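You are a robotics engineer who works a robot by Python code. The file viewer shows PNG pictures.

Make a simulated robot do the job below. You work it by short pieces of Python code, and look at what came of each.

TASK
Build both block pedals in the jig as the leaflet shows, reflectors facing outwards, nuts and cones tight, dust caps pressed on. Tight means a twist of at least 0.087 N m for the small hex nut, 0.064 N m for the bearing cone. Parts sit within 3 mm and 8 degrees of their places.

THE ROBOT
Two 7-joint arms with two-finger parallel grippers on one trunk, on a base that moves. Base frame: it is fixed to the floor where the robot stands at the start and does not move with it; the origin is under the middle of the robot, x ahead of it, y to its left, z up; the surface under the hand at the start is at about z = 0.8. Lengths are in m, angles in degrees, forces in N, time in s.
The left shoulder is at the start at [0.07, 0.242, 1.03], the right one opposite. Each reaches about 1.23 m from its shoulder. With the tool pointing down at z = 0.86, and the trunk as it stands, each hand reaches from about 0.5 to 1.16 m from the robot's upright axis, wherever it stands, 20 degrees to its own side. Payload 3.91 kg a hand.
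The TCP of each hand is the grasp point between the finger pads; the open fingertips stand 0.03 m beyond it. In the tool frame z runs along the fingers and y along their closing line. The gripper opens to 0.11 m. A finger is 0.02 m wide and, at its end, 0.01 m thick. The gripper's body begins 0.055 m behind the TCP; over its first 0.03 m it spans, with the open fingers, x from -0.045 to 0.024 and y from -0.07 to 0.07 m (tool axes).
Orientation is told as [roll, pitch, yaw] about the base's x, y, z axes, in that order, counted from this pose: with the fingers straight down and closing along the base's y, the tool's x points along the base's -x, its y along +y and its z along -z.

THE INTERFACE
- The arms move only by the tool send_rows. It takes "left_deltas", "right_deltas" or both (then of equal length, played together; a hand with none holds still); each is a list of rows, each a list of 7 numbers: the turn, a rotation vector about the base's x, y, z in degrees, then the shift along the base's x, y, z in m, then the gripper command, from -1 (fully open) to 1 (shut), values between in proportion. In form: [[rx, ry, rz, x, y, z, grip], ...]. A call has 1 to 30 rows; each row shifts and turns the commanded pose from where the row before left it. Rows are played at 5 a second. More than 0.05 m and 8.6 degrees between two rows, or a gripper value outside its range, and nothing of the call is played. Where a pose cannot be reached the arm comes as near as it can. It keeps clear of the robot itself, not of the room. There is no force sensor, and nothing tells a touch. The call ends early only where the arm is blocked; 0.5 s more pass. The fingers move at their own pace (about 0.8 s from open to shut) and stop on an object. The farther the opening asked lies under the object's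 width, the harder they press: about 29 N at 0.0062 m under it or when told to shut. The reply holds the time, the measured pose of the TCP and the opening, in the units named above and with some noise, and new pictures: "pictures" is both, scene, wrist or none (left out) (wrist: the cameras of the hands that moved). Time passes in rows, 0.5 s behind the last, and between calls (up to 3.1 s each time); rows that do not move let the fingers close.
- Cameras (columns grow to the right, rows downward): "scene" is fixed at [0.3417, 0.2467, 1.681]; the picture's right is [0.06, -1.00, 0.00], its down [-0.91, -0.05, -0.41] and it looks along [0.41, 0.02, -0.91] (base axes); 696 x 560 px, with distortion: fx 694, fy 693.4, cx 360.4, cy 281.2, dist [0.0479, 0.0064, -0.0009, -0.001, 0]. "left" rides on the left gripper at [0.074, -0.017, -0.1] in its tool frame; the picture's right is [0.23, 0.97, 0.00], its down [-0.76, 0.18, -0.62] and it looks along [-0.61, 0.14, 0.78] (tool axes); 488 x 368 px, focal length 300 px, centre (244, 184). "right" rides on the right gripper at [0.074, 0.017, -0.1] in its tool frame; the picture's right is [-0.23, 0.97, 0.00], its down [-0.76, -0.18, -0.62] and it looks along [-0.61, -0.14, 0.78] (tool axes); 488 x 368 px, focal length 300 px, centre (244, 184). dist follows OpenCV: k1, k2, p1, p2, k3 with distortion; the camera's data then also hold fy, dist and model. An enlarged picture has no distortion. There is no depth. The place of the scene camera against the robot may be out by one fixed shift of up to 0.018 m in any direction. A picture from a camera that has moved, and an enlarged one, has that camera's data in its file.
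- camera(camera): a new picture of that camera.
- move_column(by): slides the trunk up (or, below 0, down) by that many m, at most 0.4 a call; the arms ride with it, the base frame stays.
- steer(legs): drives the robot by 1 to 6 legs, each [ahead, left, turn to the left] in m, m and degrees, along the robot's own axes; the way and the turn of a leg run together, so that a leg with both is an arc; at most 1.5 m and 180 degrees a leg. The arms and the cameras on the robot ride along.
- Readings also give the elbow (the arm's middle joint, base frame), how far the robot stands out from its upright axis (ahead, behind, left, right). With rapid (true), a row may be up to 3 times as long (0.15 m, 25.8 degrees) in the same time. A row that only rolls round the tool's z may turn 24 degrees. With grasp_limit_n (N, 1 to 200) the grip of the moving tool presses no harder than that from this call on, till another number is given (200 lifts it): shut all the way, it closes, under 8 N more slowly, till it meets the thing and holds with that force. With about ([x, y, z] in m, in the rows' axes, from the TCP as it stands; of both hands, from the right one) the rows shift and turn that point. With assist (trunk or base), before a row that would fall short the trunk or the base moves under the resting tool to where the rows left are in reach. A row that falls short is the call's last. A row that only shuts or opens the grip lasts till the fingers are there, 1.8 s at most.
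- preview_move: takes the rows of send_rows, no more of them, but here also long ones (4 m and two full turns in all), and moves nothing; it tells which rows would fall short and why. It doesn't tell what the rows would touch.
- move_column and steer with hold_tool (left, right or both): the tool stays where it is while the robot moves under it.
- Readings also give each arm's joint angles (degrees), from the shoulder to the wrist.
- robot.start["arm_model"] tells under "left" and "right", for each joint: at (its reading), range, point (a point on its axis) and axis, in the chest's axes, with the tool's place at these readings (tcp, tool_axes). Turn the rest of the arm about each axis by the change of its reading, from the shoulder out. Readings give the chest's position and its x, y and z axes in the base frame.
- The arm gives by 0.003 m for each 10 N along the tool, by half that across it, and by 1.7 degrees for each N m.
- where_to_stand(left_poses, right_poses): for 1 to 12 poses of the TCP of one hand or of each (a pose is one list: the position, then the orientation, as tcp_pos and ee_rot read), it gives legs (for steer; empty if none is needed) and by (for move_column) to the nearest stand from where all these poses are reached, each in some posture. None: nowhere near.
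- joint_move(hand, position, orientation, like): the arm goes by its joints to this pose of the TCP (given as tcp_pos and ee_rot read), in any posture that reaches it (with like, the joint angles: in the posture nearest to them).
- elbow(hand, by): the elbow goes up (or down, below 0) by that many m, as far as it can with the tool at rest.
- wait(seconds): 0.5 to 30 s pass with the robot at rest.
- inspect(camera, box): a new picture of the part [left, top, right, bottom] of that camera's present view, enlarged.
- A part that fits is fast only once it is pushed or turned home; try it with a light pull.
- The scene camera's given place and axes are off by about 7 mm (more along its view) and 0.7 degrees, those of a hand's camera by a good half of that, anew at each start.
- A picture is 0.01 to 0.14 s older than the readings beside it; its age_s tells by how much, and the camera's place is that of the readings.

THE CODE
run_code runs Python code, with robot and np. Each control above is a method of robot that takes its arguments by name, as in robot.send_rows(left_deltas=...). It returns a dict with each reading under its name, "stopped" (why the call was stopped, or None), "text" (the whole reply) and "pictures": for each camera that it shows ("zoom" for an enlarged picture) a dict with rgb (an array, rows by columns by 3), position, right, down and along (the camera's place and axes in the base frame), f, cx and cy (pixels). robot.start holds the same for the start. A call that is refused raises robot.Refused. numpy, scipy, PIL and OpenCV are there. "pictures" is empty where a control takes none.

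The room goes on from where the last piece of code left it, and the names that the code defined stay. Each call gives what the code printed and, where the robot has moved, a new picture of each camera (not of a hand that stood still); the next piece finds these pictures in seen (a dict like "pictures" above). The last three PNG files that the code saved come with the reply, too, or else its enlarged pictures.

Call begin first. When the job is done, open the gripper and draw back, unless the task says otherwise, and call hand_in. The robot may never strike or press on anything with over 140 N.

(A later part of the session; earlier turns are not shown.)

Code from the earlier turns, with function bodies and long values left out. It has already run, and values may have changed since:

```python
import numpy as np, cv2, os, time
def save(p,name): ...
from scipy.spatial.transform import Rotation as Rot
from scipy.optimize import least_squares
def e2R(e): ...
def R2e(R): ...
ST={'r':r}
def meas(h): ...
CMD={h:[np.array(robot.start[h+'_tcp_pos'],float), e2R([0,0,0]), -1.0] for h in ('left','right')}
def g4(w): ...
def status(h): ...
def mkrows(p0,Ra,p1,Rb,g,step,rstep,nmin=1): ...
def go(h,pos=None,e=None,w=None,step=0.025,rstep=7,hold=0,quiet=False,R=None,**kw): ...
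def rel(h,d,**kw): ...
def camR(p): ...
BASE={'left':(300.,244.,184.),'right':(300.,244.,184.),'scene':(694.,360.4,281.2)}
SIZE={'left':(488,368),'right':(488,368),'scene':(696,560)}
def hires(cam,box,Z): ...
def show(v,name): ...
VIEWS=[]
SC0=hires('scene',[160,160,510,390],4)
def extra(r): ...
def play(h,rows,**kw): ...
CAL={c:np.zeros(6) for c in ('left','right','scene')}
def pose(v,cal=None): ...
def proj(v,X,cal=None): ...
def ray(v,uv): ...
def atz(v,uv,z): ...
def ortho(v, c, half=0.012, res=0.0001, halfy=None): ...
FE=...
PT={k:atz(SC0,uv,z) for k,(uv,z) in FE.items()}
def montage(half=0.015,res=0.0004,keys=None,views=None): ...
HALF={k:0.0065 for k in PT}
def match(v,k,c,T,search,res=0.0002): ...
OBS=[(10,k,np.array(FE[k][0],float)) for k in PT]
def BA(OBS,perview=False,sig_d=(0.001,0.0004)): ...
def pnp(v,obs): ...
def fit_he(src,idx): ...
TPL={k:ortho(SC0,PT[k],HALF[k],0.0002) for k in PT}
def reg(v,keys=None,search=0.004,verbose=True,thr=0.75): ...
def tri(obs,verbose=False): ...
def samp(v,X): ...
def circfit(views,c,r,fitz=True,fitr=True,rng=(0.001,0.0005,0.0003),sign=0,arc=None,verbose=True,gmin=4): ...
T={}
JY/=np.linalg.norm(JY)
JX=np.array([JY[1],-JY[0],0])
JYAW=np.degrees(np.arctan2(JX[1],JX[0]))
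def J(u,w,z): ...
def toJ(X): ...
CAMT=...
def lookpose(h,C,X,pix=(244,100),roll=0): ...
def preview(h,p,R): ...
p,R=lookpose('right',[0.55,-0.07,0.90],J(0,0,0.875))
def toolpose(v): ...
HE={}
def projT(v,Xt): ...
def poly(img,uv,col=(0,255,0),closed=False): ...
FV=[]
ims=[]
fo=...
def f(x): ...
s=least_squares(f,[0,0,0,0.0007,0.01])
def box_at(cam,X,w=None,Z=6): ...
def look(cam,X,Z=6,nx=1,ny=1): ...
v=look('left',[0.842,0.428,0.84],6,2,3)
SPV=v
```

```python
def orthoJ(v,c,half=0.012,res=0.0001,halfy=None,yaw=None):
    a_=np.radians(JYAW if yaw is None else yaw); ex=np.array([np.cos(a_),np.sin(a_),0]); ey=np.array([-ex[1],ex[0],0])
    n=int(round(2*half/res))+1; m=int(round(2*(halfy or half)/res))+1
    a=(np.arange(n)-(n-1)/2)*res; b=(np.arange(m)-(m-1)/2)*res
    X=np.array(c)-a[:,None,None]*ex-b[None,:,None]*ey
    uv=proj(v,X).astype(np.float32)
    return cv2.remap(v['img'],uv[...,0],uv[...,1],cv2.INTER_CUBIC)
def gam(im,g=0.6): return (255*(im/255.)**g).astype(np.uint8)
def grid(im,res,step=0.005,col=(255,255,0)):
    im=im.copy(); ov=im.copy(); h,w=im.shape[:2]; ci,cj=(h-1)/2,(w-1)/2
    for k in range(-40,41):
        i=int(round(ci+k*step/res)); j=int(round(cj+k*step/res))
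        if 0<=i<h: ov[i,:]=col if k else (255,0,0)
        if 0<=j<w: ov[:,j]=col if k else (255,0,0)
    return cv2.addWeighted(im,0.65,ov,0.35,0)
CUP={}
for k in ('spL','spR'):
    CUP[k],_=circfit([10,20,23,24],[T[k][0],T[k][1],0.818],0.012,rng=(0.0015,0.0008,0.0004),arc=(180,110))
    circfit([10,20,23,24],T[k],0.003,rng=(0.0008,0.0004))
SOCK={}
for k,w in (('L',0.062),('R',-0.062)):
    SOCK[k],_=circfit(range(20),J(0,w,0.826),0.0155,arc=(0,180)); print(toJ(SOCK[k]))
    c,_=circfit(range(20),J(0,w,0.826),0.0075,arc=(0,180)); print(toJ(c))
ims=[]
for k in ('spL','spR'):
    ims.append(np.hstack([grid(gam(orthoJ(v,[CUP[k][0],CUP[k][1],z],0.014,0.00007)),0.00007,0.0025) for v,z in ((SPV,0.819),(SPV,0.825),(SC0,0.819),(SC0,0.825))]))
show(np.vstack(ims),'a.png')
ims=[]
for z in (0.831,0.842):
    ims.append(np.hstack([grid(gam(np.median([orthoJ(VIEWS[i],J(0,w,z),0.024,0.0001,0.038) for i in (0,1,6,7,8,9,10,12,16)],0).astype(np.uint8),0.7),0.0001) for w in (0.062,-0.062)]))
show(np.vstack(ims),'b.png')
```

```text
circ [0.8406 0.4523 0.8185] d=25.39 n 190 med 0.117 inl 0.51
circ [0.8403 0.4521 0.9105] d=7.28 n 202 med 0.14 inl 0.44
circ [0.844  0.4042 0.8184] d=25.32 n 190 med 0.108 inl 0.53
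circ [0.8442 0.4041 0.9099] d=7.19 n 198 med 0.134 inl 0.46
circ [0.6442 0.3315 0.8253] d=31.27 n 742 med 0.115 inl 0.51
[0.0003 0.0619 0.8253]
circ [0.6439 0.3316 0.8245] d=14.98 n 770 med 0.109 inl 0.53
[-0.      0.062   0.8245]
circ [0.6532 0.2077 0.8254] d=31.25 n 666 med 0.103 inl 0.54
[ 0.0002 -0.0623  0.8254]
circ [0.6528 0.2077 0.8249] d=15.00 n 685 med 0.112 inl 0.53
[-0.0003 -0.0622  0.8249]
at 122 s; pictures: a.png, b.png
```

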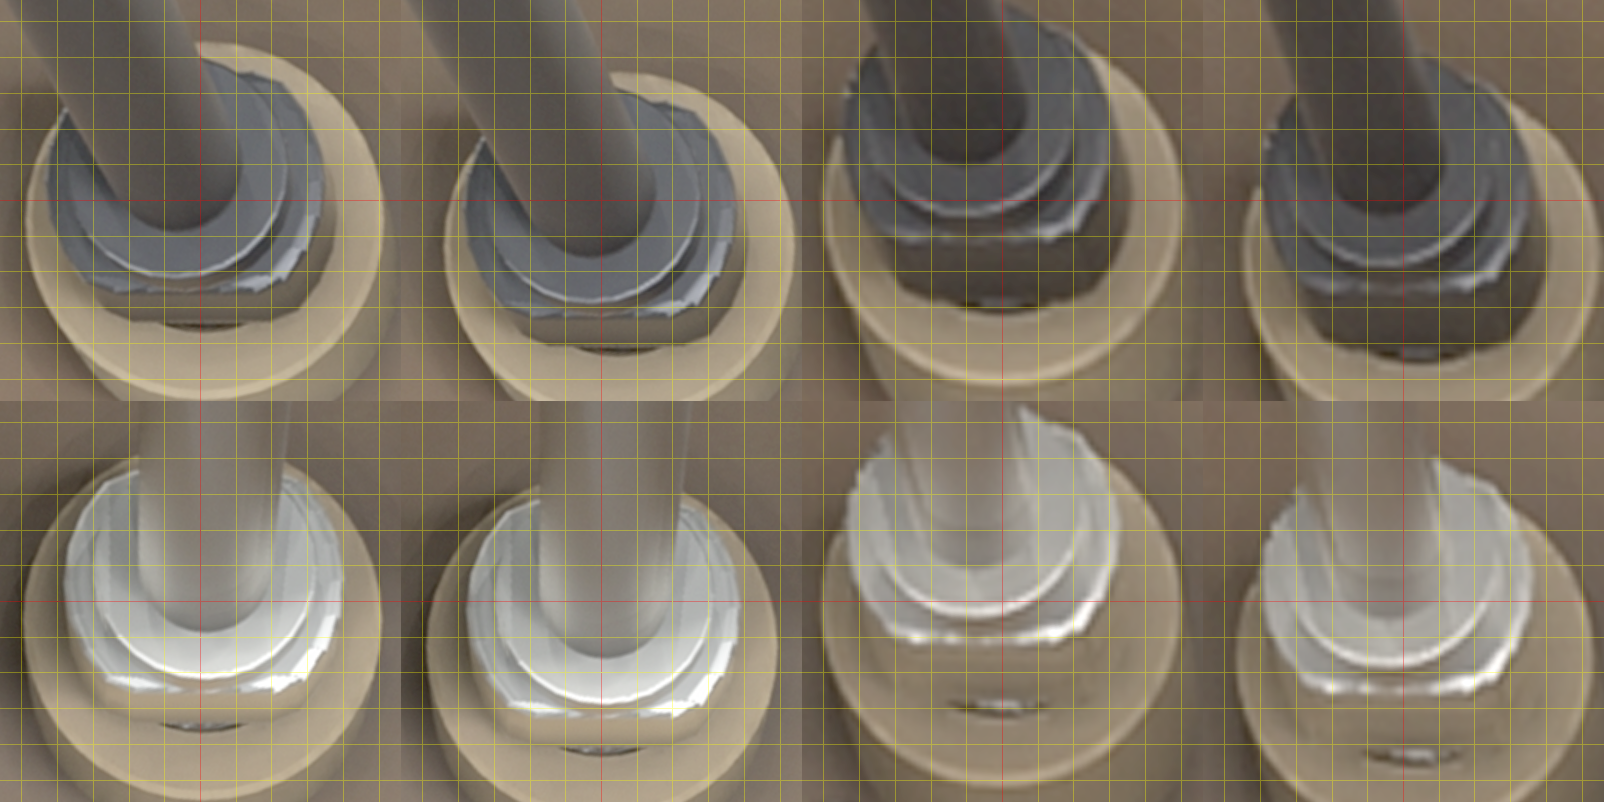

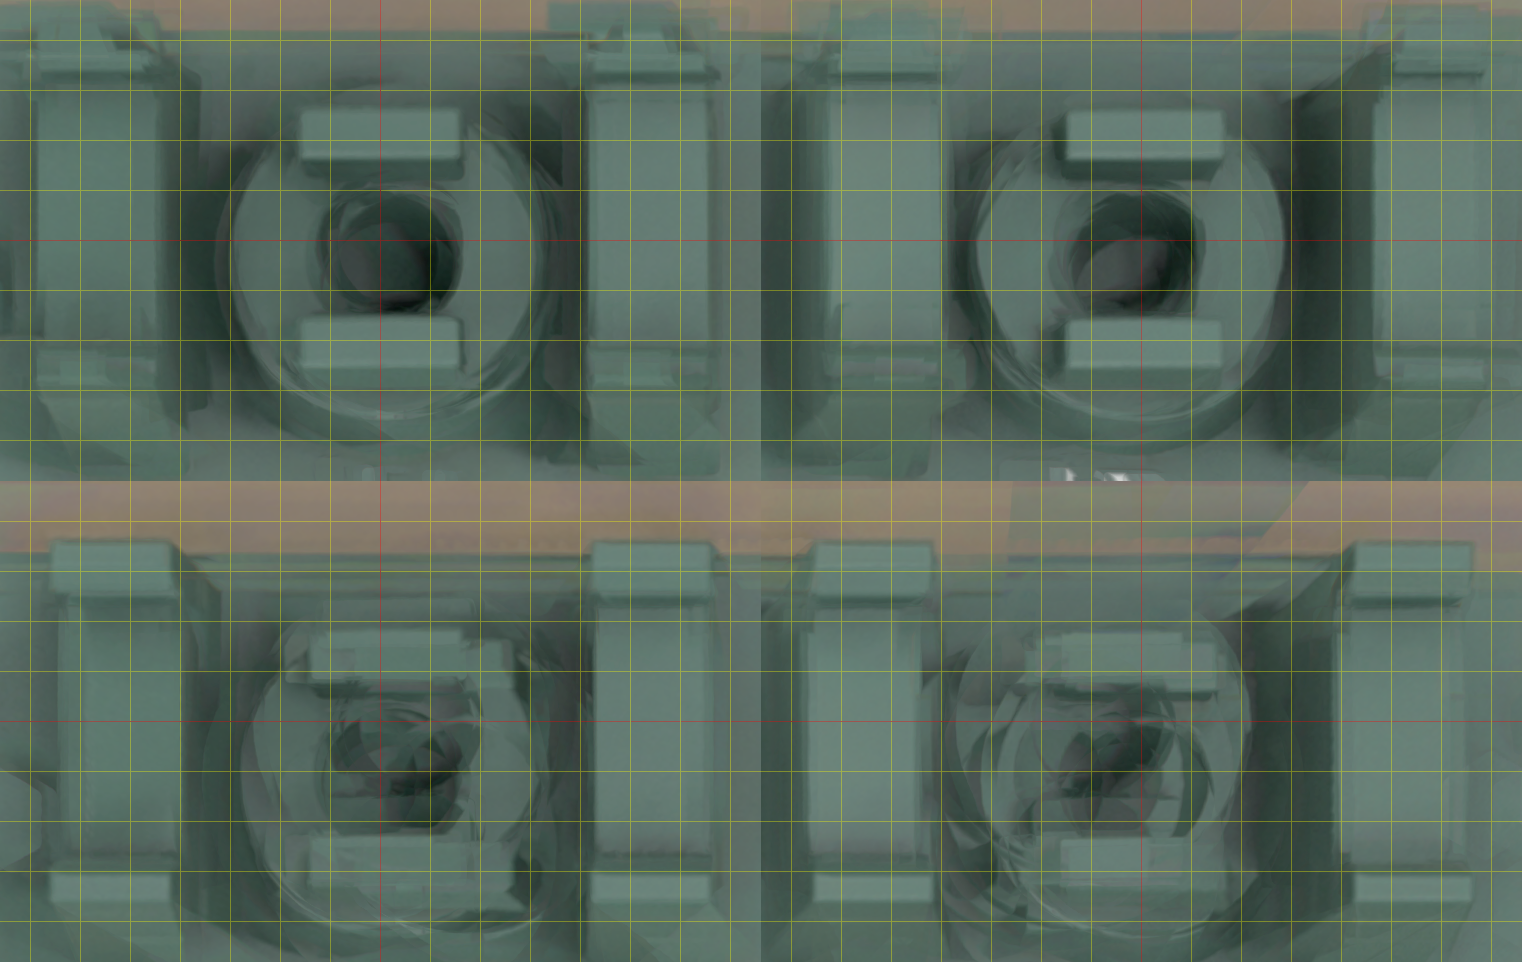

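```python
lf=[tri([(10,(145,134)),(20,(803,480)),(24,(1066,129))],True),tri([(20,(713,605)),(24,(1090,328)),(23,(391,508))],True),tri([(20,(399,591)),(24,(838,583)),(23,(167,198))],True),tri([(20,(565,625)),(SPV,(268,1015))],True)]
for x in lf: print(x,toJ(x))
print('block',toJ(T['b1']),toJ(T['b4']))
def addfeat(k,X,half,ref=None,views=range(25),it=2):
    ref=ref or SC0
    PT[k]=np.array(X,float); HALF[k]=half; uv0=proj(ref,PT[k])
    for _ in range(it):
        TPL[k]=ortho(ref,PT[k],half,0.0002); obs=[(ref,uv0)]
        for i in views:
            v=VIEWS[i]
            if v is ref: continue
            uv,s=match(v,k,PT[k],TPL[k],0.003)
            if s>0.8: obs.append((v,uv))
        X=tri(obs); er=np.array([np.linalg.norm(np.cross(ray(v,uv)[1],X-ray(v,uv)[0])) for v,uv in obs])
        obs=[o for o,e_ in zip(obs,er) if e_<max(0.0002,2*np.median(er))]; X=tri(obs)
        PT[k]=X; uv0=proj(ref,X) if False else uv0
    TPL[k]=ortho(ref,PT[k],half,0.0002)
    print(k,toJ(X),len(obs),np.median(er).round(5))
addfeat('L',atz(SC0,(577,829),0.814),0.006); addfeat('R',atz(SC0,(964,821),0.814),0.006)
addfeat('rBL',atz(SC0,(228,178),0.808),0.0045)
for nm,w in (('L',0.0621),('R',-0.0621)):
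    for su in (-1,1):
        addfeat(f'lug{nm}{su}',J(su*0.0105,w,0.831),0.009)
        for sw in (-1,1):
            addfeat(f'cr{nm}{su}{sw}',J(su*0.0166,w+sw*0.027,0.842),0.0075)
SV=hires('right',[110,0,330,170],5.5)
im=gam(SV['img'],0.8)
def drawjig(v,im):
    for w in (0.0621,-0.0621):
        for sw in (-1,1):
            for su in (-1,1):
                poly(im,proj(v,[J(su*a,w+sw*b,0.842) for a,b in ((0.0152,0.021),(0.018,0.021),(0.018,0.033),(0.0152,0.033))]),(255,255,0),True)
        poly(im,proj(v,[J(0,w,0.825),J(0,w,0.92)]),(255,0,255))
    for k in ('JR','cp1','cp2','n1','n2','n3','n4','c1','c2'): cv2.circle(im,tuple(np.round(proj(v,PT[k])).astype(int)),2,(255,0,0),-1)
    for k in T: cv2.circle(im,tuple(np.round(proj(v,T[k])).astype(int)),2,(255,0,0),-1)
drawjig(SV,im); show(im,'a.png')
```

```text
res mm [0.26, 0.28, 0.19]
   res mm [0.23, 0.55, 0.34]
   res mm [0.46, 0.3, 0.57]
   res mm [0.09, 0.09]
[0.8744 0.5082 0.8111] [0.2428 0.2213 0.8111]
[0.9071 0.4767 0.8634] [0.2731 0.1875 0.8634]
[0.9233 0.3588 0.8754] [0.2806 0.0688 0.8754]
[0.9084 0.42   0.889 ] [0.2702 0.1309 0.889 ]
block [ 0.2042 -0.0244  0.8715] [ 0.2045 -0.1686  0.8712]
L [-0.0222  0.0621  0.8142] 17 7e-05
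R [-0.0223 -0.062   0.8143] 17 5e-05
rBL [0.2259 0.1912 0.8072] 5 0.00013
lugL-1 [-0.0084  0.0626  0.8248] 3 8e-05
crL-1-1 [-0.0162  0.0356  0.8416] 4 0.00034
crL-11 [-0.0162  0.089   0.8416] 4 0.00022
lugL1 [0.0106 0.0624 0.8309] 4 0.00035
crL1-1 [0.0169 0.0352 0.8407] 8 0.00018
crL11 [0.0172 0.0894 0.8403] 6 0.00044
lugR-1 [-0.0088 -0.0623  0.8261] 3 0.00014
crR-1-1 [-0.0161 -0.0893  0.8406] 3 9e-05
crR-11 [-0.3469 -0.0013  1.8333] 1 0.0
lugR1 [ 0.0113 -0.0619  0.8288] 4 0.00012
crR1-1 [ 0.017  -0.0894  0.8404] 8 0.0002
crR11 [ 0.0166 -0.0351  0.8414] 7 0.00017
at 122 s; pictures: a.png
```

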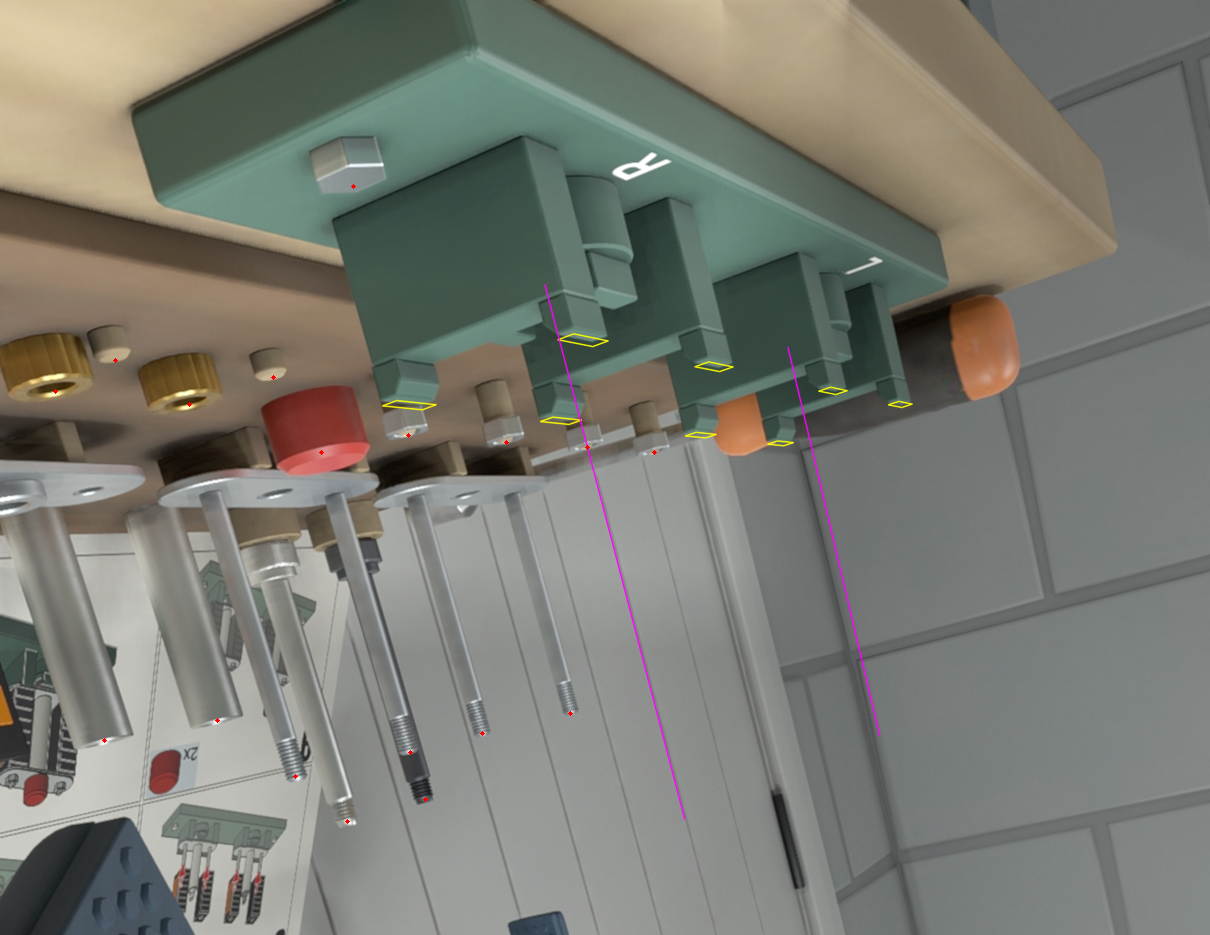

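```python
for k in list(PT):
    if k.startswith(('lug','cr')): del PT[k]
def latdir(v,c):
    P,_=pose(v); d=np.array(c,float)-P; d[2]=0; d/=np.linalg.norm(d); return np.array([d[1],-d[0],0])  # to the viewer's right
def elev(v,c,hw,z0,z1,res=0.0001,n=None):
    n=latdir(v,c) if n is None else n
    s=(np.arange(int(round(2*hw/res))+1)-round(hw/res))*res; z=z1-np.arange(int(round((z1-z0)/res))+1)*res
    X=np.array([c[0],c[1],0])+s[None,:,None]*n+z[:,None,None]*np.array([0,0,1.])
    uv=proj(v,X).astype(np.float32)
    return cv2.remap(v['img'],uv[...,0],uv[...,1],cv2.INTER_CUBIC)
def elevg(v,c,hw,z0,z1,res=0.0001,g=0.7,marks=()):
    im=gam(elev(v,c,hw,z0,z1,res),g); h,w=im.shape[:2]; ov=im.copy()
    ov[:,w//2]=(255,0,0)
    for m in marks:
        for sg in (-1,1): ov[:,int(round(w//2+sg*m/res))]=(0,255,255)
    im=cv2.addWeighted(im,0.55,ov,0.45,0)
    for zz in np.arange(np.ceil(z0*1000),np.floor(z1*1000)+0.1):
        i=int(round((z1-zz/1000)/res)); l=14 if zz%5==0 else 5
        if 0<=i<h:
            im[i,:l]=(255,255,0); im[i,-l:]=(255,255,0)
            if zz%10==0 or (zz%5==0 and res<0.00008): cv2.putText(im,str(int(zz)),(16,i+4),cv2.FONT_HERSHEY_SIMPLEX,0.4,(255,255,0),1)
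    return im
def rod(v,c,z0,z1,r,search=0.002,dr=0.0003,verbose=False):
    """lateral offset of an upright rod's silhouette; returns (n, n.x value, radius, score)"""
    res=0.00005; hw=r+search+dr+0.0005
    im=elev(v,c,hw,z0,z1,res).astype(np.float32); im=np.sqrt(im+4)
    g=np.linalg.norm(cv2.GaussianBlur(im[:,2:]-im[:,:-2],(0,0),sigmaX=1.5,sigmaY=6),axis=2)
    G=np.r_[0,np.median(g,0),0]; m=len(G)//2; best=(-1,0,0)
    for i in range(-int(search/res),int(search/res)+1):
        for j2 in range(int(2*(r-dr)/res),int(2*(r+dr)/res)+1):
            a=m+i-j2//2; b=a+j2; sc=np.sqrt(G[a]*G[b])
            if sc>best[0]: best=(sc,((a+b)/2-m)*res,j2*res/2)
    n=latdir(v,c)
    if verbose: print('rod',v['cam'],'off %.2f d %.2f score %.2f'%(best[1]*1000,best[2]*2000,best[0]))
    return n,n@np.array([c[0],c[1],0])+best[1],best[2],best[0]
def rodxy(views,c,z0,z1,r,verbose=True,**kw):
    c=np.array([c[0],c[1],(z0+z1)/2]); ms=[rod(VIEWS[v] if isinstance(v,int) else v,c,z0,z1,r,**kw) for v in views]
    A=np.array([m[0][:2] for m in ms]); b=np.array([m[1] for m in ms])
    x=least_squares(lambda x:np.r_[(A@x-b)*1e4,(x-c[:2])*100],c[:2],loss='soft_l1',x_scale=1e-3).x
    if verbose: print('rodxy',x.round(5),'J',(toJ(np.r_[x,0])[:2]*1000).round(2),'res',((A@x-b)*1000).round(2),'d',[round(m[2]*2000,2) for m in ms],'sc',[round(float(m[3]),2) for m in ms])
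    return np.r_[x,c[2]]
ROD={}
for k,r_,zz in (('spL',.0045,(.88,.895)),('spR',.0045,(.88,.895)),('s1a',.003,(.865,.88)),('s1b',.003,(.865,.88)),('s2a',.003,(.865,.88)),('s2b',.003,(.865,.88)),('sl1',.008,(.845,.86)),('sl2',.008,(.845,.86))):
    print(k,end=' '); ROD[k]=(rodxy([10,20,21,23,24] if k not in('s2b','sl2') else [10,21,22,24],T[k],*zz,r_,search=0.001,dr=0.0005),r_,zz)
    rod(SV,ROD[k][0],*zz,r_,verbose=True,dr=0.0005)
show(np.hstack([elevg(SV,ROD[k][0],0.012,0.80,0.92,0.00012) for k in ('spL','spR','s1a','s2b','sl1','sl2')]),'a.png')
show(np.hstack([elevg(SV,J(0,w,0),0.03,0.805,0.85,0.00008) for w in (0.0621,-0.0621)]),'b.png')
```

```text
spL rodxy [0.8403 0.4522] J [204.63 167.99] res [ 0.03 -0.    0.57 -0.59 -0.07] d [8.7, 8.65, 9.85, 9.0, 8.75] sc [2.12, 0.92, 0.21, 0.63, 1.65]
rod right off 0.28 d 8.75 score 0.85
spR rodxy [0.8436 0.4042] J [204.46 119.86] res [ 0.02 -0.01  0.28 -0.5  -0.05] d [8.8, 8.8, 9.65, 9.25, 8.85] sc [0.6, 1.07, 0.26, 1.24, 0.72]
rod right off 1.47 d 9.95 score 0.54
s1a rodxy [0.7767 0.4531] J [141.26 173.45] res [ 0.04  0.07  0.   -0.25 -0.32] d [5.8, 5.95, 5.8, 5.5, 5.75] sc [0.46, 0.9, 0.36, 0.14, 1.44]
rod right off 0.17 d 5.45 score 0.34
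s1b rodxy [0.7843 0.3994] J [144.93 119.37] res [ 0.07  0.01 -0.01 -0.23 -0.24] d [5.85, 5.95, 6.0, 5.75, 5.75] sc [0.36, 0.42, 0.59, 0.93, 0.3]
rod right off 1.60 d 6.40 score 0.60
s2a rodxy [0.7869 0.3559] J [144.4   75.84] res [ 0.   -0.01  0.05 -0.24 -0.1 ] d [5.95, 5.9, 5.85, 5.7, 5.6] sc [0.18, 0.28, 0.43, 1.05, 0.67]
rod right off 0.45 d 6.10 score 0.93
s2b rodxy [0.7909 0.3019] J [144.43  21.68] res [ 0.02  0.07 -0.37 -0.12] d [5.85, 6.0, 6.9, 5.7] sc [0.25, 0.33, 0.13, 0.69]
rod right off 0.23 d 5.35 score 0.84
sl1 rodxy [0.8472 0.3563] J [204.58  71.81] res [ 0.09  0.14 -0.02 -0.15 -0.17] d [15.9, 15.7, 16.05, 15.65, 16.25] sc [0.15, 0.24, 0.29, 0.33, 0.47]
rod right off 0.15 d 15.90 score 0.88
sl2 rodxy [0.8503 0.3084] J [204.1   23.85] res [-0.06 -0.07  0.34  0.09] d [15.65, 15.75, 15.2, 16.55] sc [0.17, 0.2, 0.1, 0.99]
rod right off 0.68 d 15.95 score 1.18
at 122 s; pictures: a.png, b.png
```

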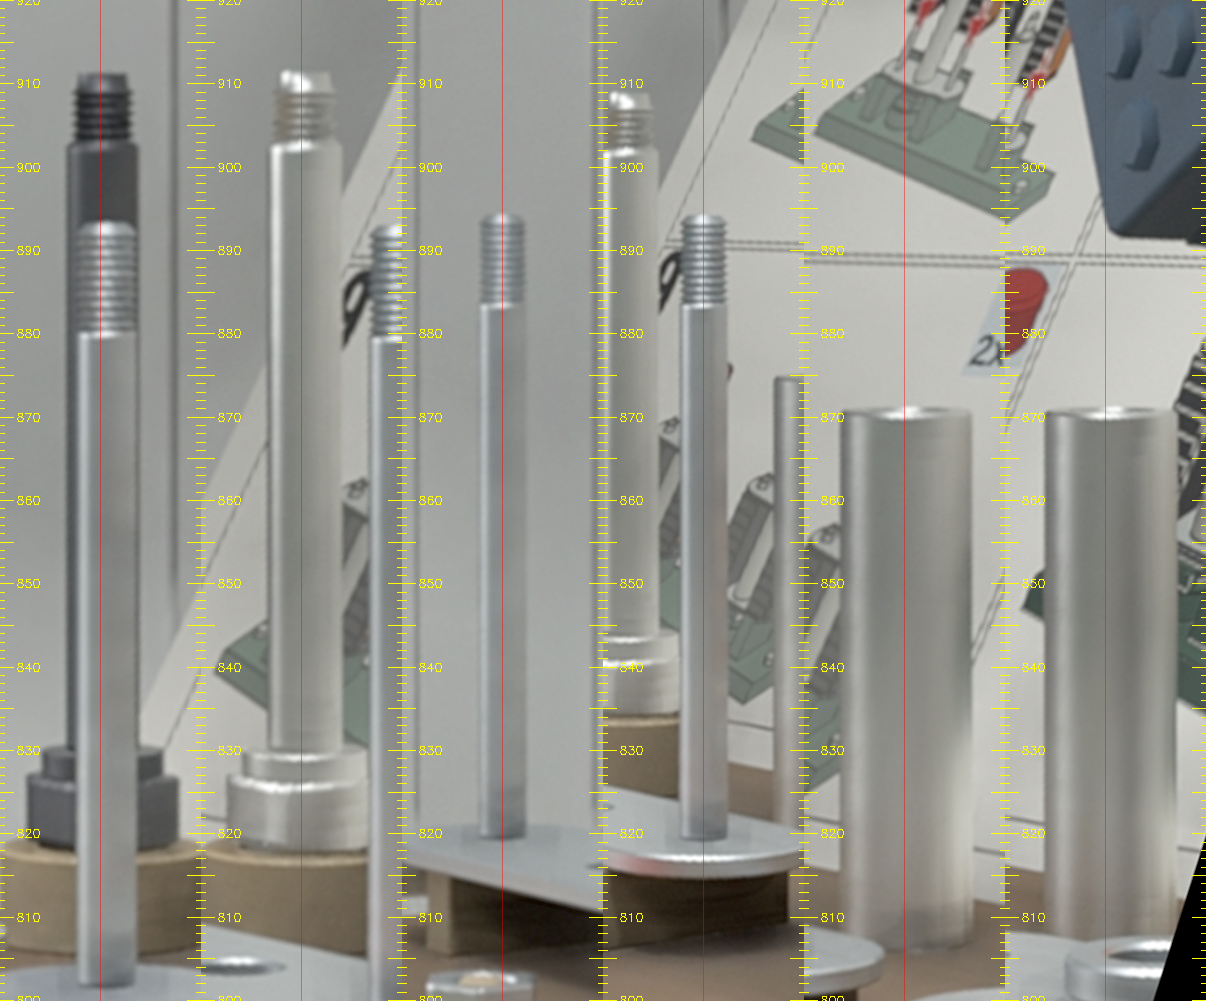

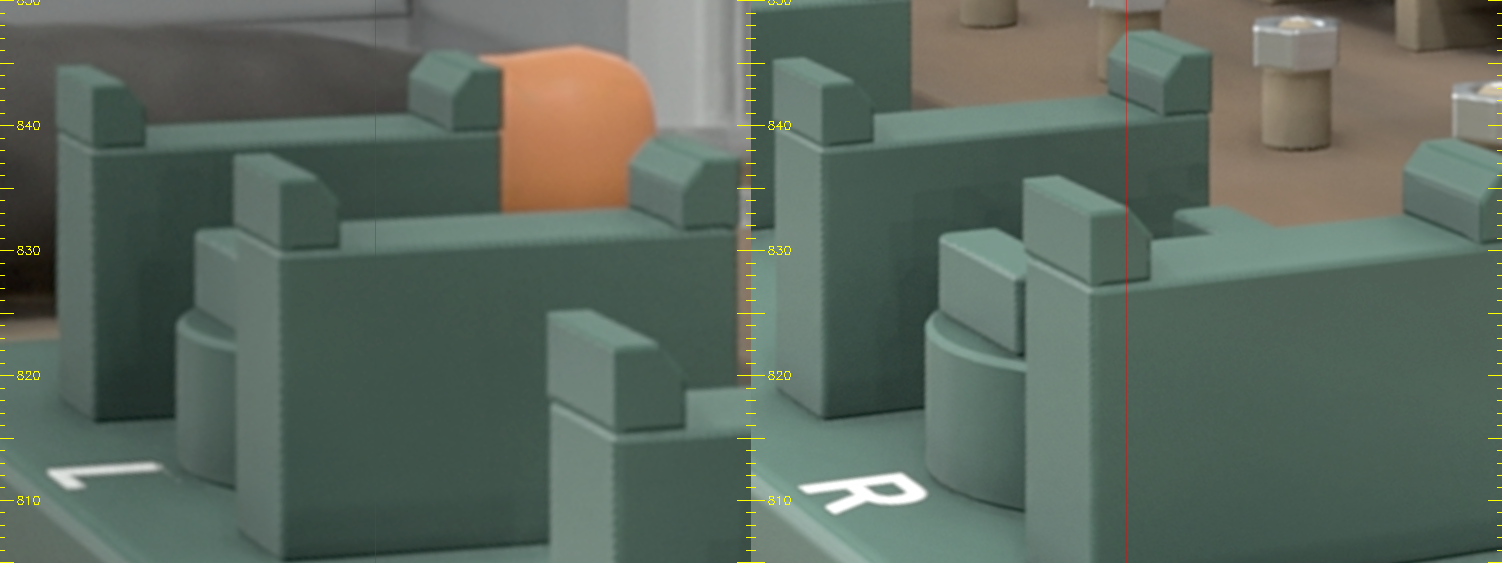

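```python
def fromelev(v,c,s,z): return proj(v,np.array([c[0],c[1],0])+latdir(v,c)*s+[0,0,z])
SV.pop('d',None)
pts=[]
for k in ('L','R'):
    uv,s=match(SV,k,PT[k],TPL[k],0.01); print(k,s,uv,proj(SV,PT[k])); pts.append((PT[k],uv))
for k,s_,z in (('spL',0.25,911.2),('s1a',0.1,894.3),('s2b',0.1,894.3),('sl1',0.15,870.6)):
    X=np.r_[ROD[k][0][:2],{'spL':0.9104,'s1a':0.8938,'s2b':0.8938,'sl1':0.8703}[k]]; pts.append((X,fromelev(SV,X,s_/1000,z/1000)))
edges=[]
for w,s_ in ((0.0621,-0.01584),(-0.0621,-0.0160)):
    c=J(0.0001,w,0.82); edges.append((c,fromelev(SV,c,s_,0.82)))
def f(d):
    SV['d']=d; out=[((proj(SV,X)-uv)/SV['f']*np.linalg.norm(X-SV['P'])*1000/0.15) for X,uv in pts]
    for c,uv in edges:
        P,dd=ray(SV,uv); n=np.array([dd[1],-dd[0],0]); n/=np.linalg.norm(n); out.append([((c-P)@n-0.01565)*1000/0.12])
    return np.concatenate(out+[d[:3]/0.002,d[3:]/0.0015])
s=least_squares(f,np.zeros(6),x_scale=0.001); SV['d']=s.x; print(np.degrees(s.x[:3]),s.x[3:]*1000,s.fun.round(1))
def mktrack(ref,region,z=0.825,n=80):
    g=cv2.cvtColor(ref['img'],cv2.COLOR_RGB2GRAY); m=np.zeros(g.shape,np.uint8); cv2.fillConvexPoly(m,cv2.convexHull(proj(ref,region).astype(np.int32)),255)
    m[:20]=0;m[-20:]=0;m[:,:20]=0;m[:,-20:]=0
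    c=cv2.goodFeaturesToTrack(g,n,0.004,14,mask=m,blockSize=7)[:,0]
    return dict(ref=ref,uv=c,X=np.array([atz(ref,u,z) for u in c]))
def track(v,TR,verbose=True,sr=14):
    ref=TR['ref']; v['d']=np.zeros(6); sc=v['f']/ref['f']; h=14; X=[];UV=[]
    v['d']=np.r_[Rot.from_matrix(pose(ref)[1]@pose(v)[1].T).as_rotvec(),pose(ref)[0]-pose(v)[0]]
    d0=v['d'].copy()
    for u,x in zip(TR['uv'],TR['X']):
        A=np.array([[1/sc,0,u[0]-h/sc],[0,1/sc,u[1]-h/sc]]); t=cv2.warpAffine(ref['img'],A,(2*h+1,2*h+1),flags=cv2.INTER_CUBIC|cv2.WARP_INVERSE_MAP)
        q=np.round(proj(v,x)).astype(int); l,tp=q[0]-h-sr,q[1]-h-sr
        if l<0 or tp<0 or q[0]+h+sr>=v['img'].shape[1] or q[1]+h+sr>=v['img'].shape[0]: continue
        m=cv2.matchTemplate(v['img'][tp:q[1]+h+sr+1,l:q[0]+h+sr+1].astype(np.float32),t.astype(np.float32),cv2.TM_CCOEFF_NORMED)
        i,j=np.unravel_index(np.argmax(m),m.shape); s=m[i,j]
        if s<0.9 or i in(0,2*sr) or j in (0,2*sr): continue
        di=0.5*(m[i-1,j]-m[i+1,j])/(m[i-1,j]-2*s+m[i+1,j]); dj=0.5*(m[i,j-1]-m[i,j+1])/(m[i,j-1]-2*s+m[i,j+1])
        X.append(x); UV.append([l+h+j+dj,tp+h+i+di])
    X=np.array(X);UV=np.array(UV)
    if len(X)<3: print('track failed',len(X)); return v
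    def f(d):
        v['d']=d0+d; return np.r_[(proj(v,X)-UV).ravel()/0.5,d[:3]/0.001,d[3:]/0.001]
    s=least_squares(f,np.zeros(6),loss='soft_l1',x_scale=0.001); v['d']=d0+s.x
    if verbose: print('track',len(X),np.degrees(s.x[:3]).round(2),(s.x[3:]*1000).round(2),'res px',np.median(np.linalg.norm(proj(v,X)-UV,axis=1)).round(2))
    return v
TR=mktrack(SV,np.array([J(a,b,z) for a in(-0.03,0.02) for b in (-0.125,0.125) for z in (0.80,0.84)])); print(len(TR['uv']))
def side(box=(175,10,329,185),verbose=True): return track(hires('right',list(box),6),TR,verbose)
def lview(box=(20,0,470,200),Z=3,verbose=True): return reg(hires('left',list(box),Z),verbose=verbose)
def handpose(v):
    p,R=toolpose(v); return p,R
go('left',[0.72,0.38,1.0],w=0.03); go('left',J(0,0.0621,0.95),[0,0,JYAW],hold=2)
def step_report():
    v=lview((100,0,412,118),3,False); p,R=toolpose(v); print('   cam-based err mm',((p-CMD['left'][0])*1000).round(2),'rot',Rot.from_matrix(R@CMD['left'][1].T).as_rotvec(degrees=True).round(2),len(v['obs'])); return v
step_report()
for d in ([0.001,0,0],[0.001,0,0],[0,0.001,0],[0,0.001,0],[0,0,-0.001],[0,0,-0.001],[0,0,-0.01],[0,0,-0.01]):
    rel('left',d,hold=1); v=step_report()
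sv=side()
show(elevg(sv,toolpose(v)[0],0.03,0.88,0.96),'a.png'); print(toolpose(v)[0])
```

```text
L 0.9019135 [861.6441 265.1969] [862.787  268.1798]
R 0.9559312 [640.0851 166.2812] [641.3473 172.3168]
[-0.0977  0.2424  0.0746] [1.1527 0.8568 1.4399] [ 1.7  0.3  1.1  0.4  0.4 -0.6  0.2 -0.5 -0.6 -1.8 -0.6  1.7  0.6  1.4 -0.9  2.1  0.7  0.8  0.6  1. ]
80
left t=123.9 pos=[0.718  0.3776 1.0031] rot=[-0.1, -0.2, 4.5] open=0.0303 err(mm)=[-2.  -2.4  3.1] rerr=[-0.1 -0.2  0.3] q=[-40.4, 125.3, 43.7, 108.2, 113.8, -79.5, 44.6]
left t=125.3 pos=[0.6414 0.3299 0.9527] rot=[-0.1, -0.1, 4.5] open=0.0303 err(mm)=[-2.5 -1.8  2.7] rerr=[-0.1 -0.1  0.3] q=[-39.5, 123.4, 42.0, 120.8, 110.2, -74.9, 54.8]
   cam-based err mm [-1.62 -1.19  2.61] rot [-0.04 -0.19  0.24] 2
left t=125.8 pos=[0.6413 0.33   0.953 ] rot=[-0.1, -0.1, 4.5] open=0.0303 err(mm)=[-3.6 -1.7  3. ] rerr=[-0.1 -0.1  0.3] q=[-39.5, 123.4, 42.0, 120.8, 110.3, -74.9, 54.8]
   cam-based err mm [-2.74 -1.09  2.85] rot [-0.07 -0.16  0.23] 2
left t=126.3 pos=[0.6433 0.3299 0.9534] rot=[-0.1, -0.1, 4.5] open=0.0303 err(mm)=[-2.6 -1.8  3.4] rerr=[-0.1 -0.1  0.3] q=[-39.6, 123.5, 42.0, 120.6, 110.3, -74.9, 54.7]
   cam-based err mm [-2.37 -1.45  2.97] rot [-0.   -0.08  0.24] 2
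left t=126.9 pos=[0.6432 0.3312 0.9527] rot=[-0.1, -0.1, 4.5] open=0.0303 err(mm)=[-2.7 -1.5  2.7] rerr=[-0.1 -0.1  0.3] q=[-39.5, 123.4, 41.9, 120.6, 110.3, -74.9, 54.6]
   cam-based err mm [-2.45 -1.14  2.99] rot [ 0.   -0.15  0.18] 2
left t=127.4 pos=[0.6425 0.3318 0.9524] rot=[-0.1, -0.1, 4.5] open=0.0303 err(mm)=[-3.4 -1.9  2.4] rerr=[-0.1 -0.1  0.3] q=[-39.5, 123.3, 41.9, 120.6, 110.2, -74.9, 54.5]
   cam-based err mm [-2.54 -1.03  2.57] rot [-0.13 -0.2   0.21] 2
left t=127.9 pos=[0.6425 0.3317 0.9524] rot=[-0.1, -0.1, 4.5] open=0.0303 err(mm)=[-3.4 -2.   3.4] rerr=[-0.1 -0.1  0.3] q=[-39.5, 123.3, 41.9, 120.6, 110.2, -74.9, 54.5]
   cam-based err mm [-2.56 -1.05  3.6 ] rot [-0.13 -0.2   0.21] 2
left t=128.5 pos=[0.6431 0.3322 0.9511] rot=[-0.1, -0.1, 4.5] open=0.0303 err(mm)=[-2.8 -1.5  3.1] rerr=[-0.1 -0.1  0.3] q=[-39.6, 123.4, 41.8, 120.6, 110.1, -74.8, 54.5]
   cam-based err mm [-2.2  -1.41  3.1 ] rot [-0.08 -0.19  0.18] 2
left t=129.0 pos=[0.6432 0.3307 0.9428] rot=[-0.1, -0.1, 4.4] open=0.0303 err(mm)=[-2.7 -3.   4.8] rerr=[-0.1 -0.1  0.2] q=[-40.2, 123.4, 41.4, 120.8, 109.5, -74.0, 54.8]
   cam-based err mm [-2.16 -1.69  4.42] rot [-0.14  0.04  0.26] 2
left t=130.5 pos=[0.6446 0.331  0.9298] rot=[-0.1, -0.2, 4.4] open=0.0303 err(mm)=[-1.3 -2.7  1.8] rerr=[-0.1 -0.2  0.2] q=[-41.3, 123.3, 41.5, 120.9, 108.6, -73.3, 55.1]
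   cam-based err mm [-1.36 -1.88  1.97] rot [-0.01 -0.17  0.17] 2
track 59 [0.02 0.   0.03] [-0.06  0.35 -0.04] res px 0.2
[0.6446 0.3318 0.93  ]
at 131 s; pictures: scene, left, a.png
```

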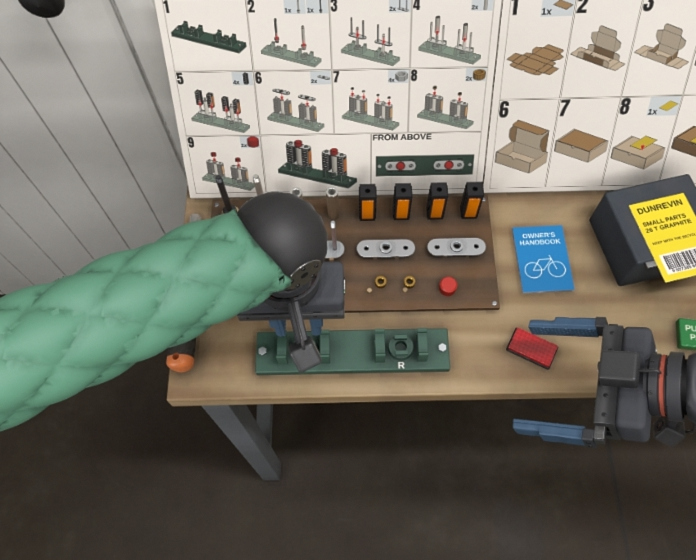

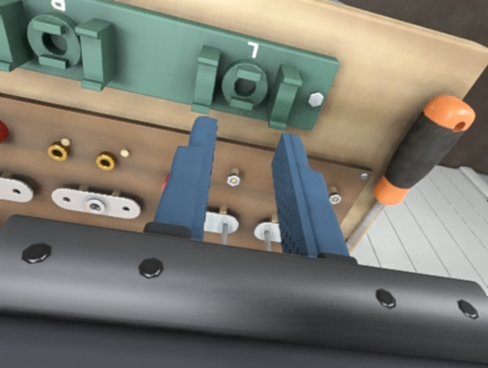

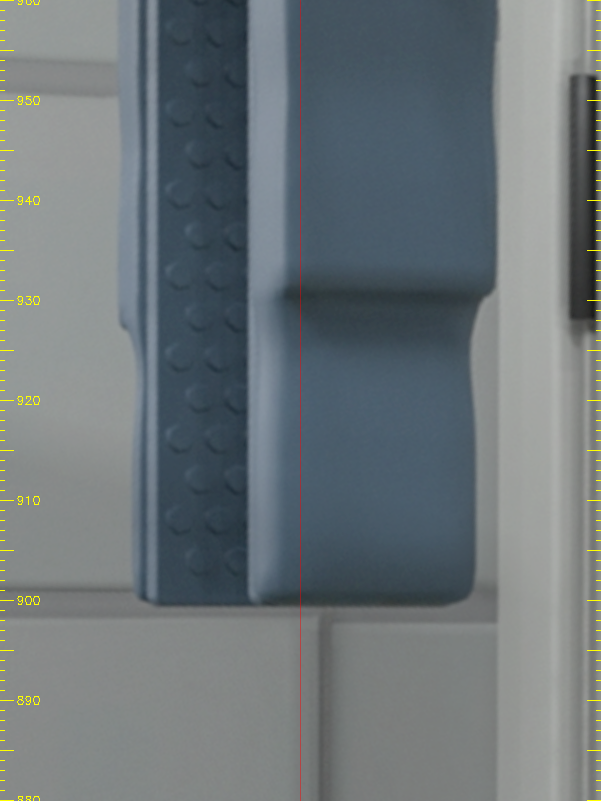

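```python
def settle(s=0.6): ST['r']=robot.wait(seconds=s)
# resync the commanded pose with the steady offset seen
CMD['left'][0]=CMD['left'][0]+np.array([-0.002,-0.0012,0.0027])
settle(1.0)
LR=lview(); print(len(LR['obs']),(toolpose(LR)[0]-CMD['left'][0])*1000)
TRL=mktrack(LR,np.array([J(a,0.0621+b,0.83) for a in(-0.03,0.02) for b in (-0.04,0.06)]),z=0.828)
sref=hires('right',[215,100,296,161],6); sref['d']=sv['d']
p0=toolpose(LR)[0]; nS=latdir(sref,p0)
E0=elev(sref,p0,0.02,0.895,0.925).astype(np.float32)
def quick():
    v=track(hires('left',[170,10,332,132],3),TRL,False); p=toolpose(v)[0]
    s=hires('right',[215,100,296,161],6); s['d']=sv['d']; s['P']=sref['P']; s['R']=sref['R']
    E=elev(s,p0,0.028,0.887,0.933).astype(np.float32); m=cv2.matchTemplate(E,E0[:,:330],cv2.TM_CCOEFF_NORMED); i,j=np.unravel_index(np.argmax(m),m.shape)
    d=CMD['left'][0]-c0
    print('cmd',(d*1000).round(2),'| side lat %.1f (cmd %.1f) z %.1f'%((j-80)*0.1,d@nS*1000,(80-i)*0.1),'| left',((p-p0)*1000).round(2),'| read',((meas('left')[0]-p0)*1000).round(1),ST['r']['time'])
c0=CMD['left'][0].copy(); quick()
for d in [[0.0005,0,0]]*5+[[-0.0005,0,0]]*5+[[0,0.0005,0]]*4+[[0,-0.0005,0]]*4+[[0,0,-0.001]]*5+[[0,0,0.005]]:
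    rel('left',d,quiet=True); settle(1.0); quick()
```

```text
reg 8 d [-0.05  0.01  0.07] [-0.3  1.1 -0.5] res 0.052
8 [ 0.7688 -0.4575 -0.9176]
cmd [0. 0. 0.] | side lat 0.0 (cmd 0.0) z 0.0 | left [-0.03 -0.01  0.02] | read [-0.2 -1.   0. ] 131.5
cmd [0.5 0.  0. ] | side lat -0.1 (cmd 0.5) z 0.2 | left [0.07 0.79 0.23] | read [-0.6 -0.3  1.1] 132.9
cmd [1. 0. 0.] | side lat 1.0 (cmd 1.0) z 0.5 | left [1.13 0.65 0.59] | read [0.2 0.4 0.9] 134.4
cmd [1.5 0.  0. ] | side lat 0.9 (cmd 1.5) z 0.8 | left [1.21 1.44 0.8 ] | read [1.2 0.5 0.8] 135.8
cmd [2. 0. 0.] | side lat 1.1 (cmd 1.9) z 1.1 | left [1.32 1.24 1.15] | read [1.3 0.3 1.1] 137.2
cmd [2.5 0.  0. ] | side lat 1.3 (cmd 2.4) z 1.3 | left [1.46 1.06 1.38] | read [1.5 0.1 1.4] 138.5
cmd [2. 0. 0.] | side lat 1.7 (cmd 1.9) z 1.5 | left [ 1.6  -0.15  1.76] | read [ 1.2 -0.1  1.4] 139.9
cmd [1.5 0.  0. ] | side lat 0.9 (cmd 1.5) z 0.9 | left [ 0.77 -0.41  1.04] | read [-1.  -0.8  1.3] 141.3
cmd [1. 0. 0.] | side lat 0.0 (cmd 1.0) z 0.4 | left [0.   0.18 0.53] | read [-0.5  0.3  0.4] 143.0
cmd [0.5 0.  0. ] | side lat -0.7 (cmd 0.5) z 0.7 | left [-0.8  -0.06  0.75] | read [-1.3 -1.4  0.9] 144.4
cmd [0. 0. 0.] | side lat -1.8 (cmd 0.0) z 1.0 | left [-1.69  0.64  0.94] | read [-2.3  0.3  1.3] 145.9
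cmd [0.  0.5 0. ] | side lat -1.9 (cmd -0.1) z 0.3 | left [-1.56  1.43  0.06] | read [-2.5  0.9  0.6] 147.3
cmd [0. 1. 0.] | side lat -1.9 (cmd -0.2) z 0.3 | left [-1.57  1.44  0.09] | read [-2.5  0.9  0.6] 148.6
cmd [0.  1.5 0. ] | side lat -2.0 (cmd -0.4) z 0.6 | left [-1.49  2.21  0.37] | read [-1.1  2.9  0. ] 150.0
track failed 0
cmd [0. 2. 0.] | side lat -2.1 (cmd -0.5) z 0.8 | left [0. 0. 0.] | read [-1.9  2.3  1.5] 151.4
cmd [0.  1.5 0. ] | side lat -1.6 (cmd -0.4) z 0.1 | left [-1.22  1.82 -0.05] | read [-1.8  2.5  0.2] 152.9
cmd [0. 1. 0.] | side lat -0.5 (cmd -0.2) z 0.4 | left [-0.16  1.66  0.39] | read [-1.6  1.7  0.2] 154.5
cmd [0.  0.5 0. ] | side lat -1.3 (cmd -0.1) z 0.7 | left [-0.98  1.42  0.61] | read [-1.   0.8  1.5] 155.9
cmd [0. 0. 0.] | side lat -0.8 (cmd 0.0) z 1.0 | left [-0.8   0.26  0.9 ] | read [-0.6  0.8  1. ] 157.3
cmd [ 0.  0. -1.] | side lat -0.7 (cmd 0.0) z -0.4 | left [-0.55  0.8  -0.56] | read [-1.4  0.6 -0.2] 159.0
cmd [ 0.  0. -2.] | side lat -0.5 (cmd 0.0) z -1.1 | left [-0.43  0.62 -1.17] | read [-0.6 -0.1 -1.4] 160.4
cmd [ 0.  0. -3.] | side lat -0.4 (cmd 0.0) z -1.8 | left [-0.31  0.4  -1.83] | read [-0.7 -0.8 -2. ] 161.9
cmd [ 0.  0. -4.] | side lat -0.1 (cmd 0.0) z -2.9 | left [-0.09  0.05 -2.9 ] | read [-1.7 -0.3 -2.8] 163.5
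cmd [ 0.  0. -5.] | side lat -0.1 (cmd 0.0) z -4.0 | left [ 0.05  0.7  -4.09] | read [-0.2 -0.9 -3.9] 165.1
cmd [0. 0. 0.] | side lat -0.7 (cmd 0.0) z 1.1 | left [-0.66  0.27  1.05] | read [-0.2 -0.5  1.4] 166.7
at 167 s; pictures: scene, 423_zoom.png, 426_zoom.png, 427_zoom.png
```

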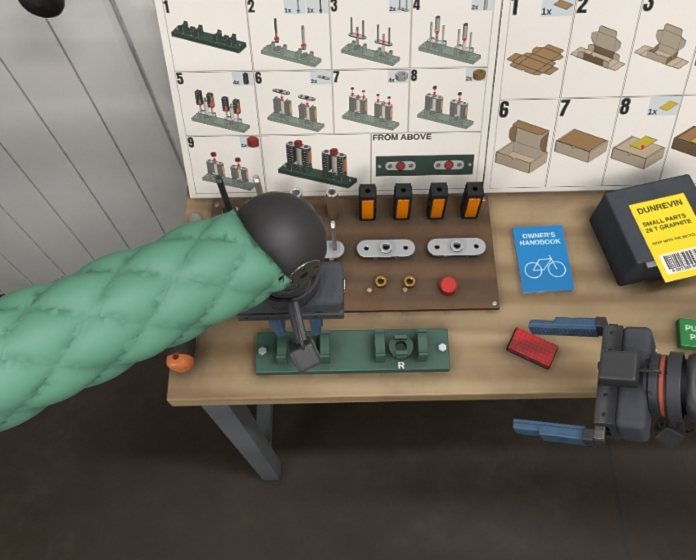

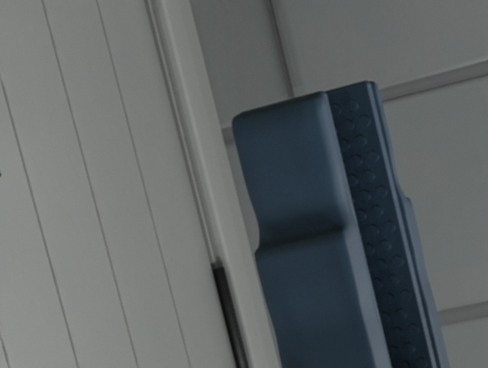

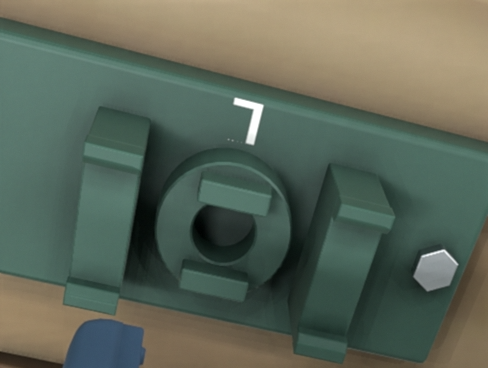

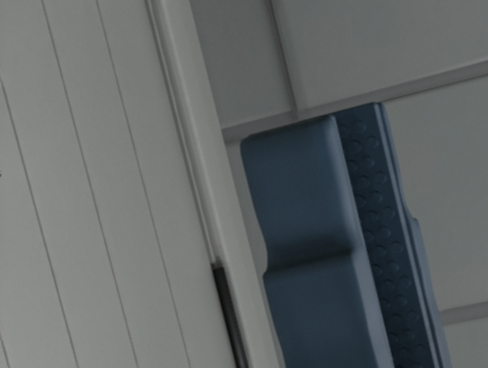

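```python
BASIS={}
def orthoB(v,c,half,res,ex,ey):
    n=int(round(2*half/res))+1; a=(np.arange(n)-(n-1)/2)*res
    X=np.array(c)-a[:,None,None]*ex-a[None,:,None]*ey
    uv=proj(v,X).astype(np.float32); return cv2.remap(v['img'],uv[...,0],uv[...,1],cv2.INTER_CUBIC)
EX,EY=np.array([1.,0,0]),np.array([0,1.,0])
def match(v,k,c,T,search,res=0.0002):
    ex,ey=BASIS.get(k,(EX,EY))
    o=orthoB(v,c,HALF[k]+search,res,ex,ey)
    m=cv2.matchTemplate(o.astype(np.float32),T.astype(np.float32),cv2.TM_CCOEFF_NORMED)
    i,j=np.unravel_index(np.argmax(m),m.shape); s=m[i,j]
    if i in (0,m.shape[0]-1) or j in (0,m.shape[1]-1): return None,0
    di=0.5*(m[i-1,j]-m[i+1,j])/(m[i-1,j]-2*s+m[i+1,j]); dj=0.5*(m[i,j-1]-m[i,j+1])/(m[i,j-1]-2*s+m[i,j+1])
    X=np.array(c)-(i+di-(m.shape[0]-1)/2)*res*ex-(j+dj-(m.shape[1]-1)/2)*res*ey
    return proj(v,X),s
LN=JX*np.sin(np.radians(30))+np.array([0,0,np.cos(np.radians(30))]); LP=lf[1]; nrm=np.cross(LN,JY)
def atleaf(v,uv):
    P,d=ray(v,uv); return P+d*((LP-P)@nrm)/(d@nrm)
go('left',[0.62,0.50,1.0],[0,0,JYAW]); settle()
SC1=hires('scene',[180,110,600,205],4); SC1['d']=SC0['d']
g=cv2.cvtColor(SC1['img'],cv2.COLOR_RGB2GRAY); m=np.zeros(g.shape,np.uint8); m[30:250,30:-30]=255; m[250:300,700:1200]=0
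cs=cv2.goodFeaturesToTrack(g,45,0.02,45,mask=m,blockSize=15)[:,0]
cnt=0
for i,u in enumerate(cs):
    k=f'lf{i}'; X=atleaf(SC1,u); BASIS[k]=(LN,JY); HALF[k]=0.007; Tp=orthoB(SC1,X,0.007,0.0002,LN,JY); obs=[(SC1,u)]
    for v in VIEWS:
        if v['cam']=='scene': continue
        uv,s=match(v,k,X,Tp,0.003)
        if s>0.8: obs.append((v,uv))
    if len(obs)<3: continue
    X2=tri(obs); er=np.array([np.linalg.norm(np.cross(ray(v,uv)[1],X2-ray(v,uv)[0])) for v,uv in obs])
    if abs((X2-LP)@nrm)>0.003 or np.median(er)>0.0004: continue
    PT[k]=X; TPL[k]=Tp; cnt+=1; print(k,toJ(X).round(3),len(obs),round((X2-LP)@nrm*1000,2),(er*1000).round(2))
    OBS+= [(next(j for j,w in enumerate(VIEWS) if w is v),k,uv) for v,uv in obs[1:]]
    FE[k]=(u,0)
show(SC1,'a.png')
```

```text
left t=168.8 pos=[0.6198 0.4999 1.0002] rot=[-0.1, -0.2, 4.4] open=0.0303 err(mm)=[-0.2 -0.1  0.2] rerr=[-0.1 -0.2  0.2] q=[-28.7, 106.7, 38.2, 115.4, 106.4, -90.7, 39.2]
lf0 [ 0.284 -0.041  0.883] 4 0.54 [0.05 0.15 0.21 0.16]
lf3 [0.279 0.144 0.874] 4 -0.05 [0.1  0.11 0.13 0.13]
lf4 [ 0.285 -0.06   0.885] 4 0.53 [0.08 0.11 0.23 0.23]
lf5 [0.28  0.215 0.875] 4 -0.39 [0.15 0.01 0.37 0.32]
lf8 [0.27  0.187 0.859] 6 -0.15 [0.15 0.14 0.04 0.1  0.37 0.28]
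lf9 [0.266 0.155 0.851] 7 -0.1 [0.13 0.12 0.13 0.08 0.04 0.35 0.29]
lf10 [0.274 0.036 0.864] 7 0.3 [0.19 0.18 0.22 0.07 0.12 0.52 0.21]
lf11 [0.28  0.084 0.876] 5 -0.02 [0.27 0.02 0.12 0.37 0.23]
lf12 [ 0.268 -0.173  0.855] 4 -0.91 [0.2  0.62 0.48 0.09]
lf13 [0.27  0.084 0.858] 6 0.07 [0.26 0.11 0.06 0.1  0.36 0.2 ]
lf14 [0.262 0.036 0.844] 11 0.42 [0.15 0.08 0.02 0.2  0.29 0.3  0.09 0.15 0.09 0.57 0.18]
lf15 [0.271 0.006 0.859] 7 0.58 [0.15 0.12 0.05 0.11 0.1  0.03 0.12]
lf16 [0.277 0.055 0.871] 7 0.19 [0.14 0.16 0.26 0.08 0.12 0.5  0.21]
lf20 [ 0.268 -0.04   0.855] 7 0.5 [0.16 0.13 0.03 0.2  0.04 0.16 0.08]
lf23 [ 0.262 -0.088  0.844] 3 0.55 [0.04 0.11 0.11]
lf24 [ 0.262 -0.057  0.844] 7 0.73 [0.06 0.12 0.17 0.12 0.09 0.12 0.07]
lf27 [0.262 0.052 0.845] 11 0.33 [0.13 0.11 0.1  0.18 0.12 0.17 0.08 0.1  0.11 0.58 0.15]
lf28 [0.288 0.219 0.889] 3 -0.48 [0.15 0.31 0.29]
lf29 [0.262 0.015 0.845] 5 0.57 [0.17 0.16 0.12 0.03 0.1 ]
lf30 [0.269 0.064 0.856] 7 0.3 [0.19 0.18 0.02 0.13 0.16 0.5  0.14]
lf32 [0.259 0.099 0.839] 6 0.14 [0.3  0.24 0.06 0.06 0.38 0.17]
lf35 [ 0.264 -0.207  0.847] 3 1.73 [0.1  0.08 0.15]
at 169 s; pictures: scene, left, a.png
```

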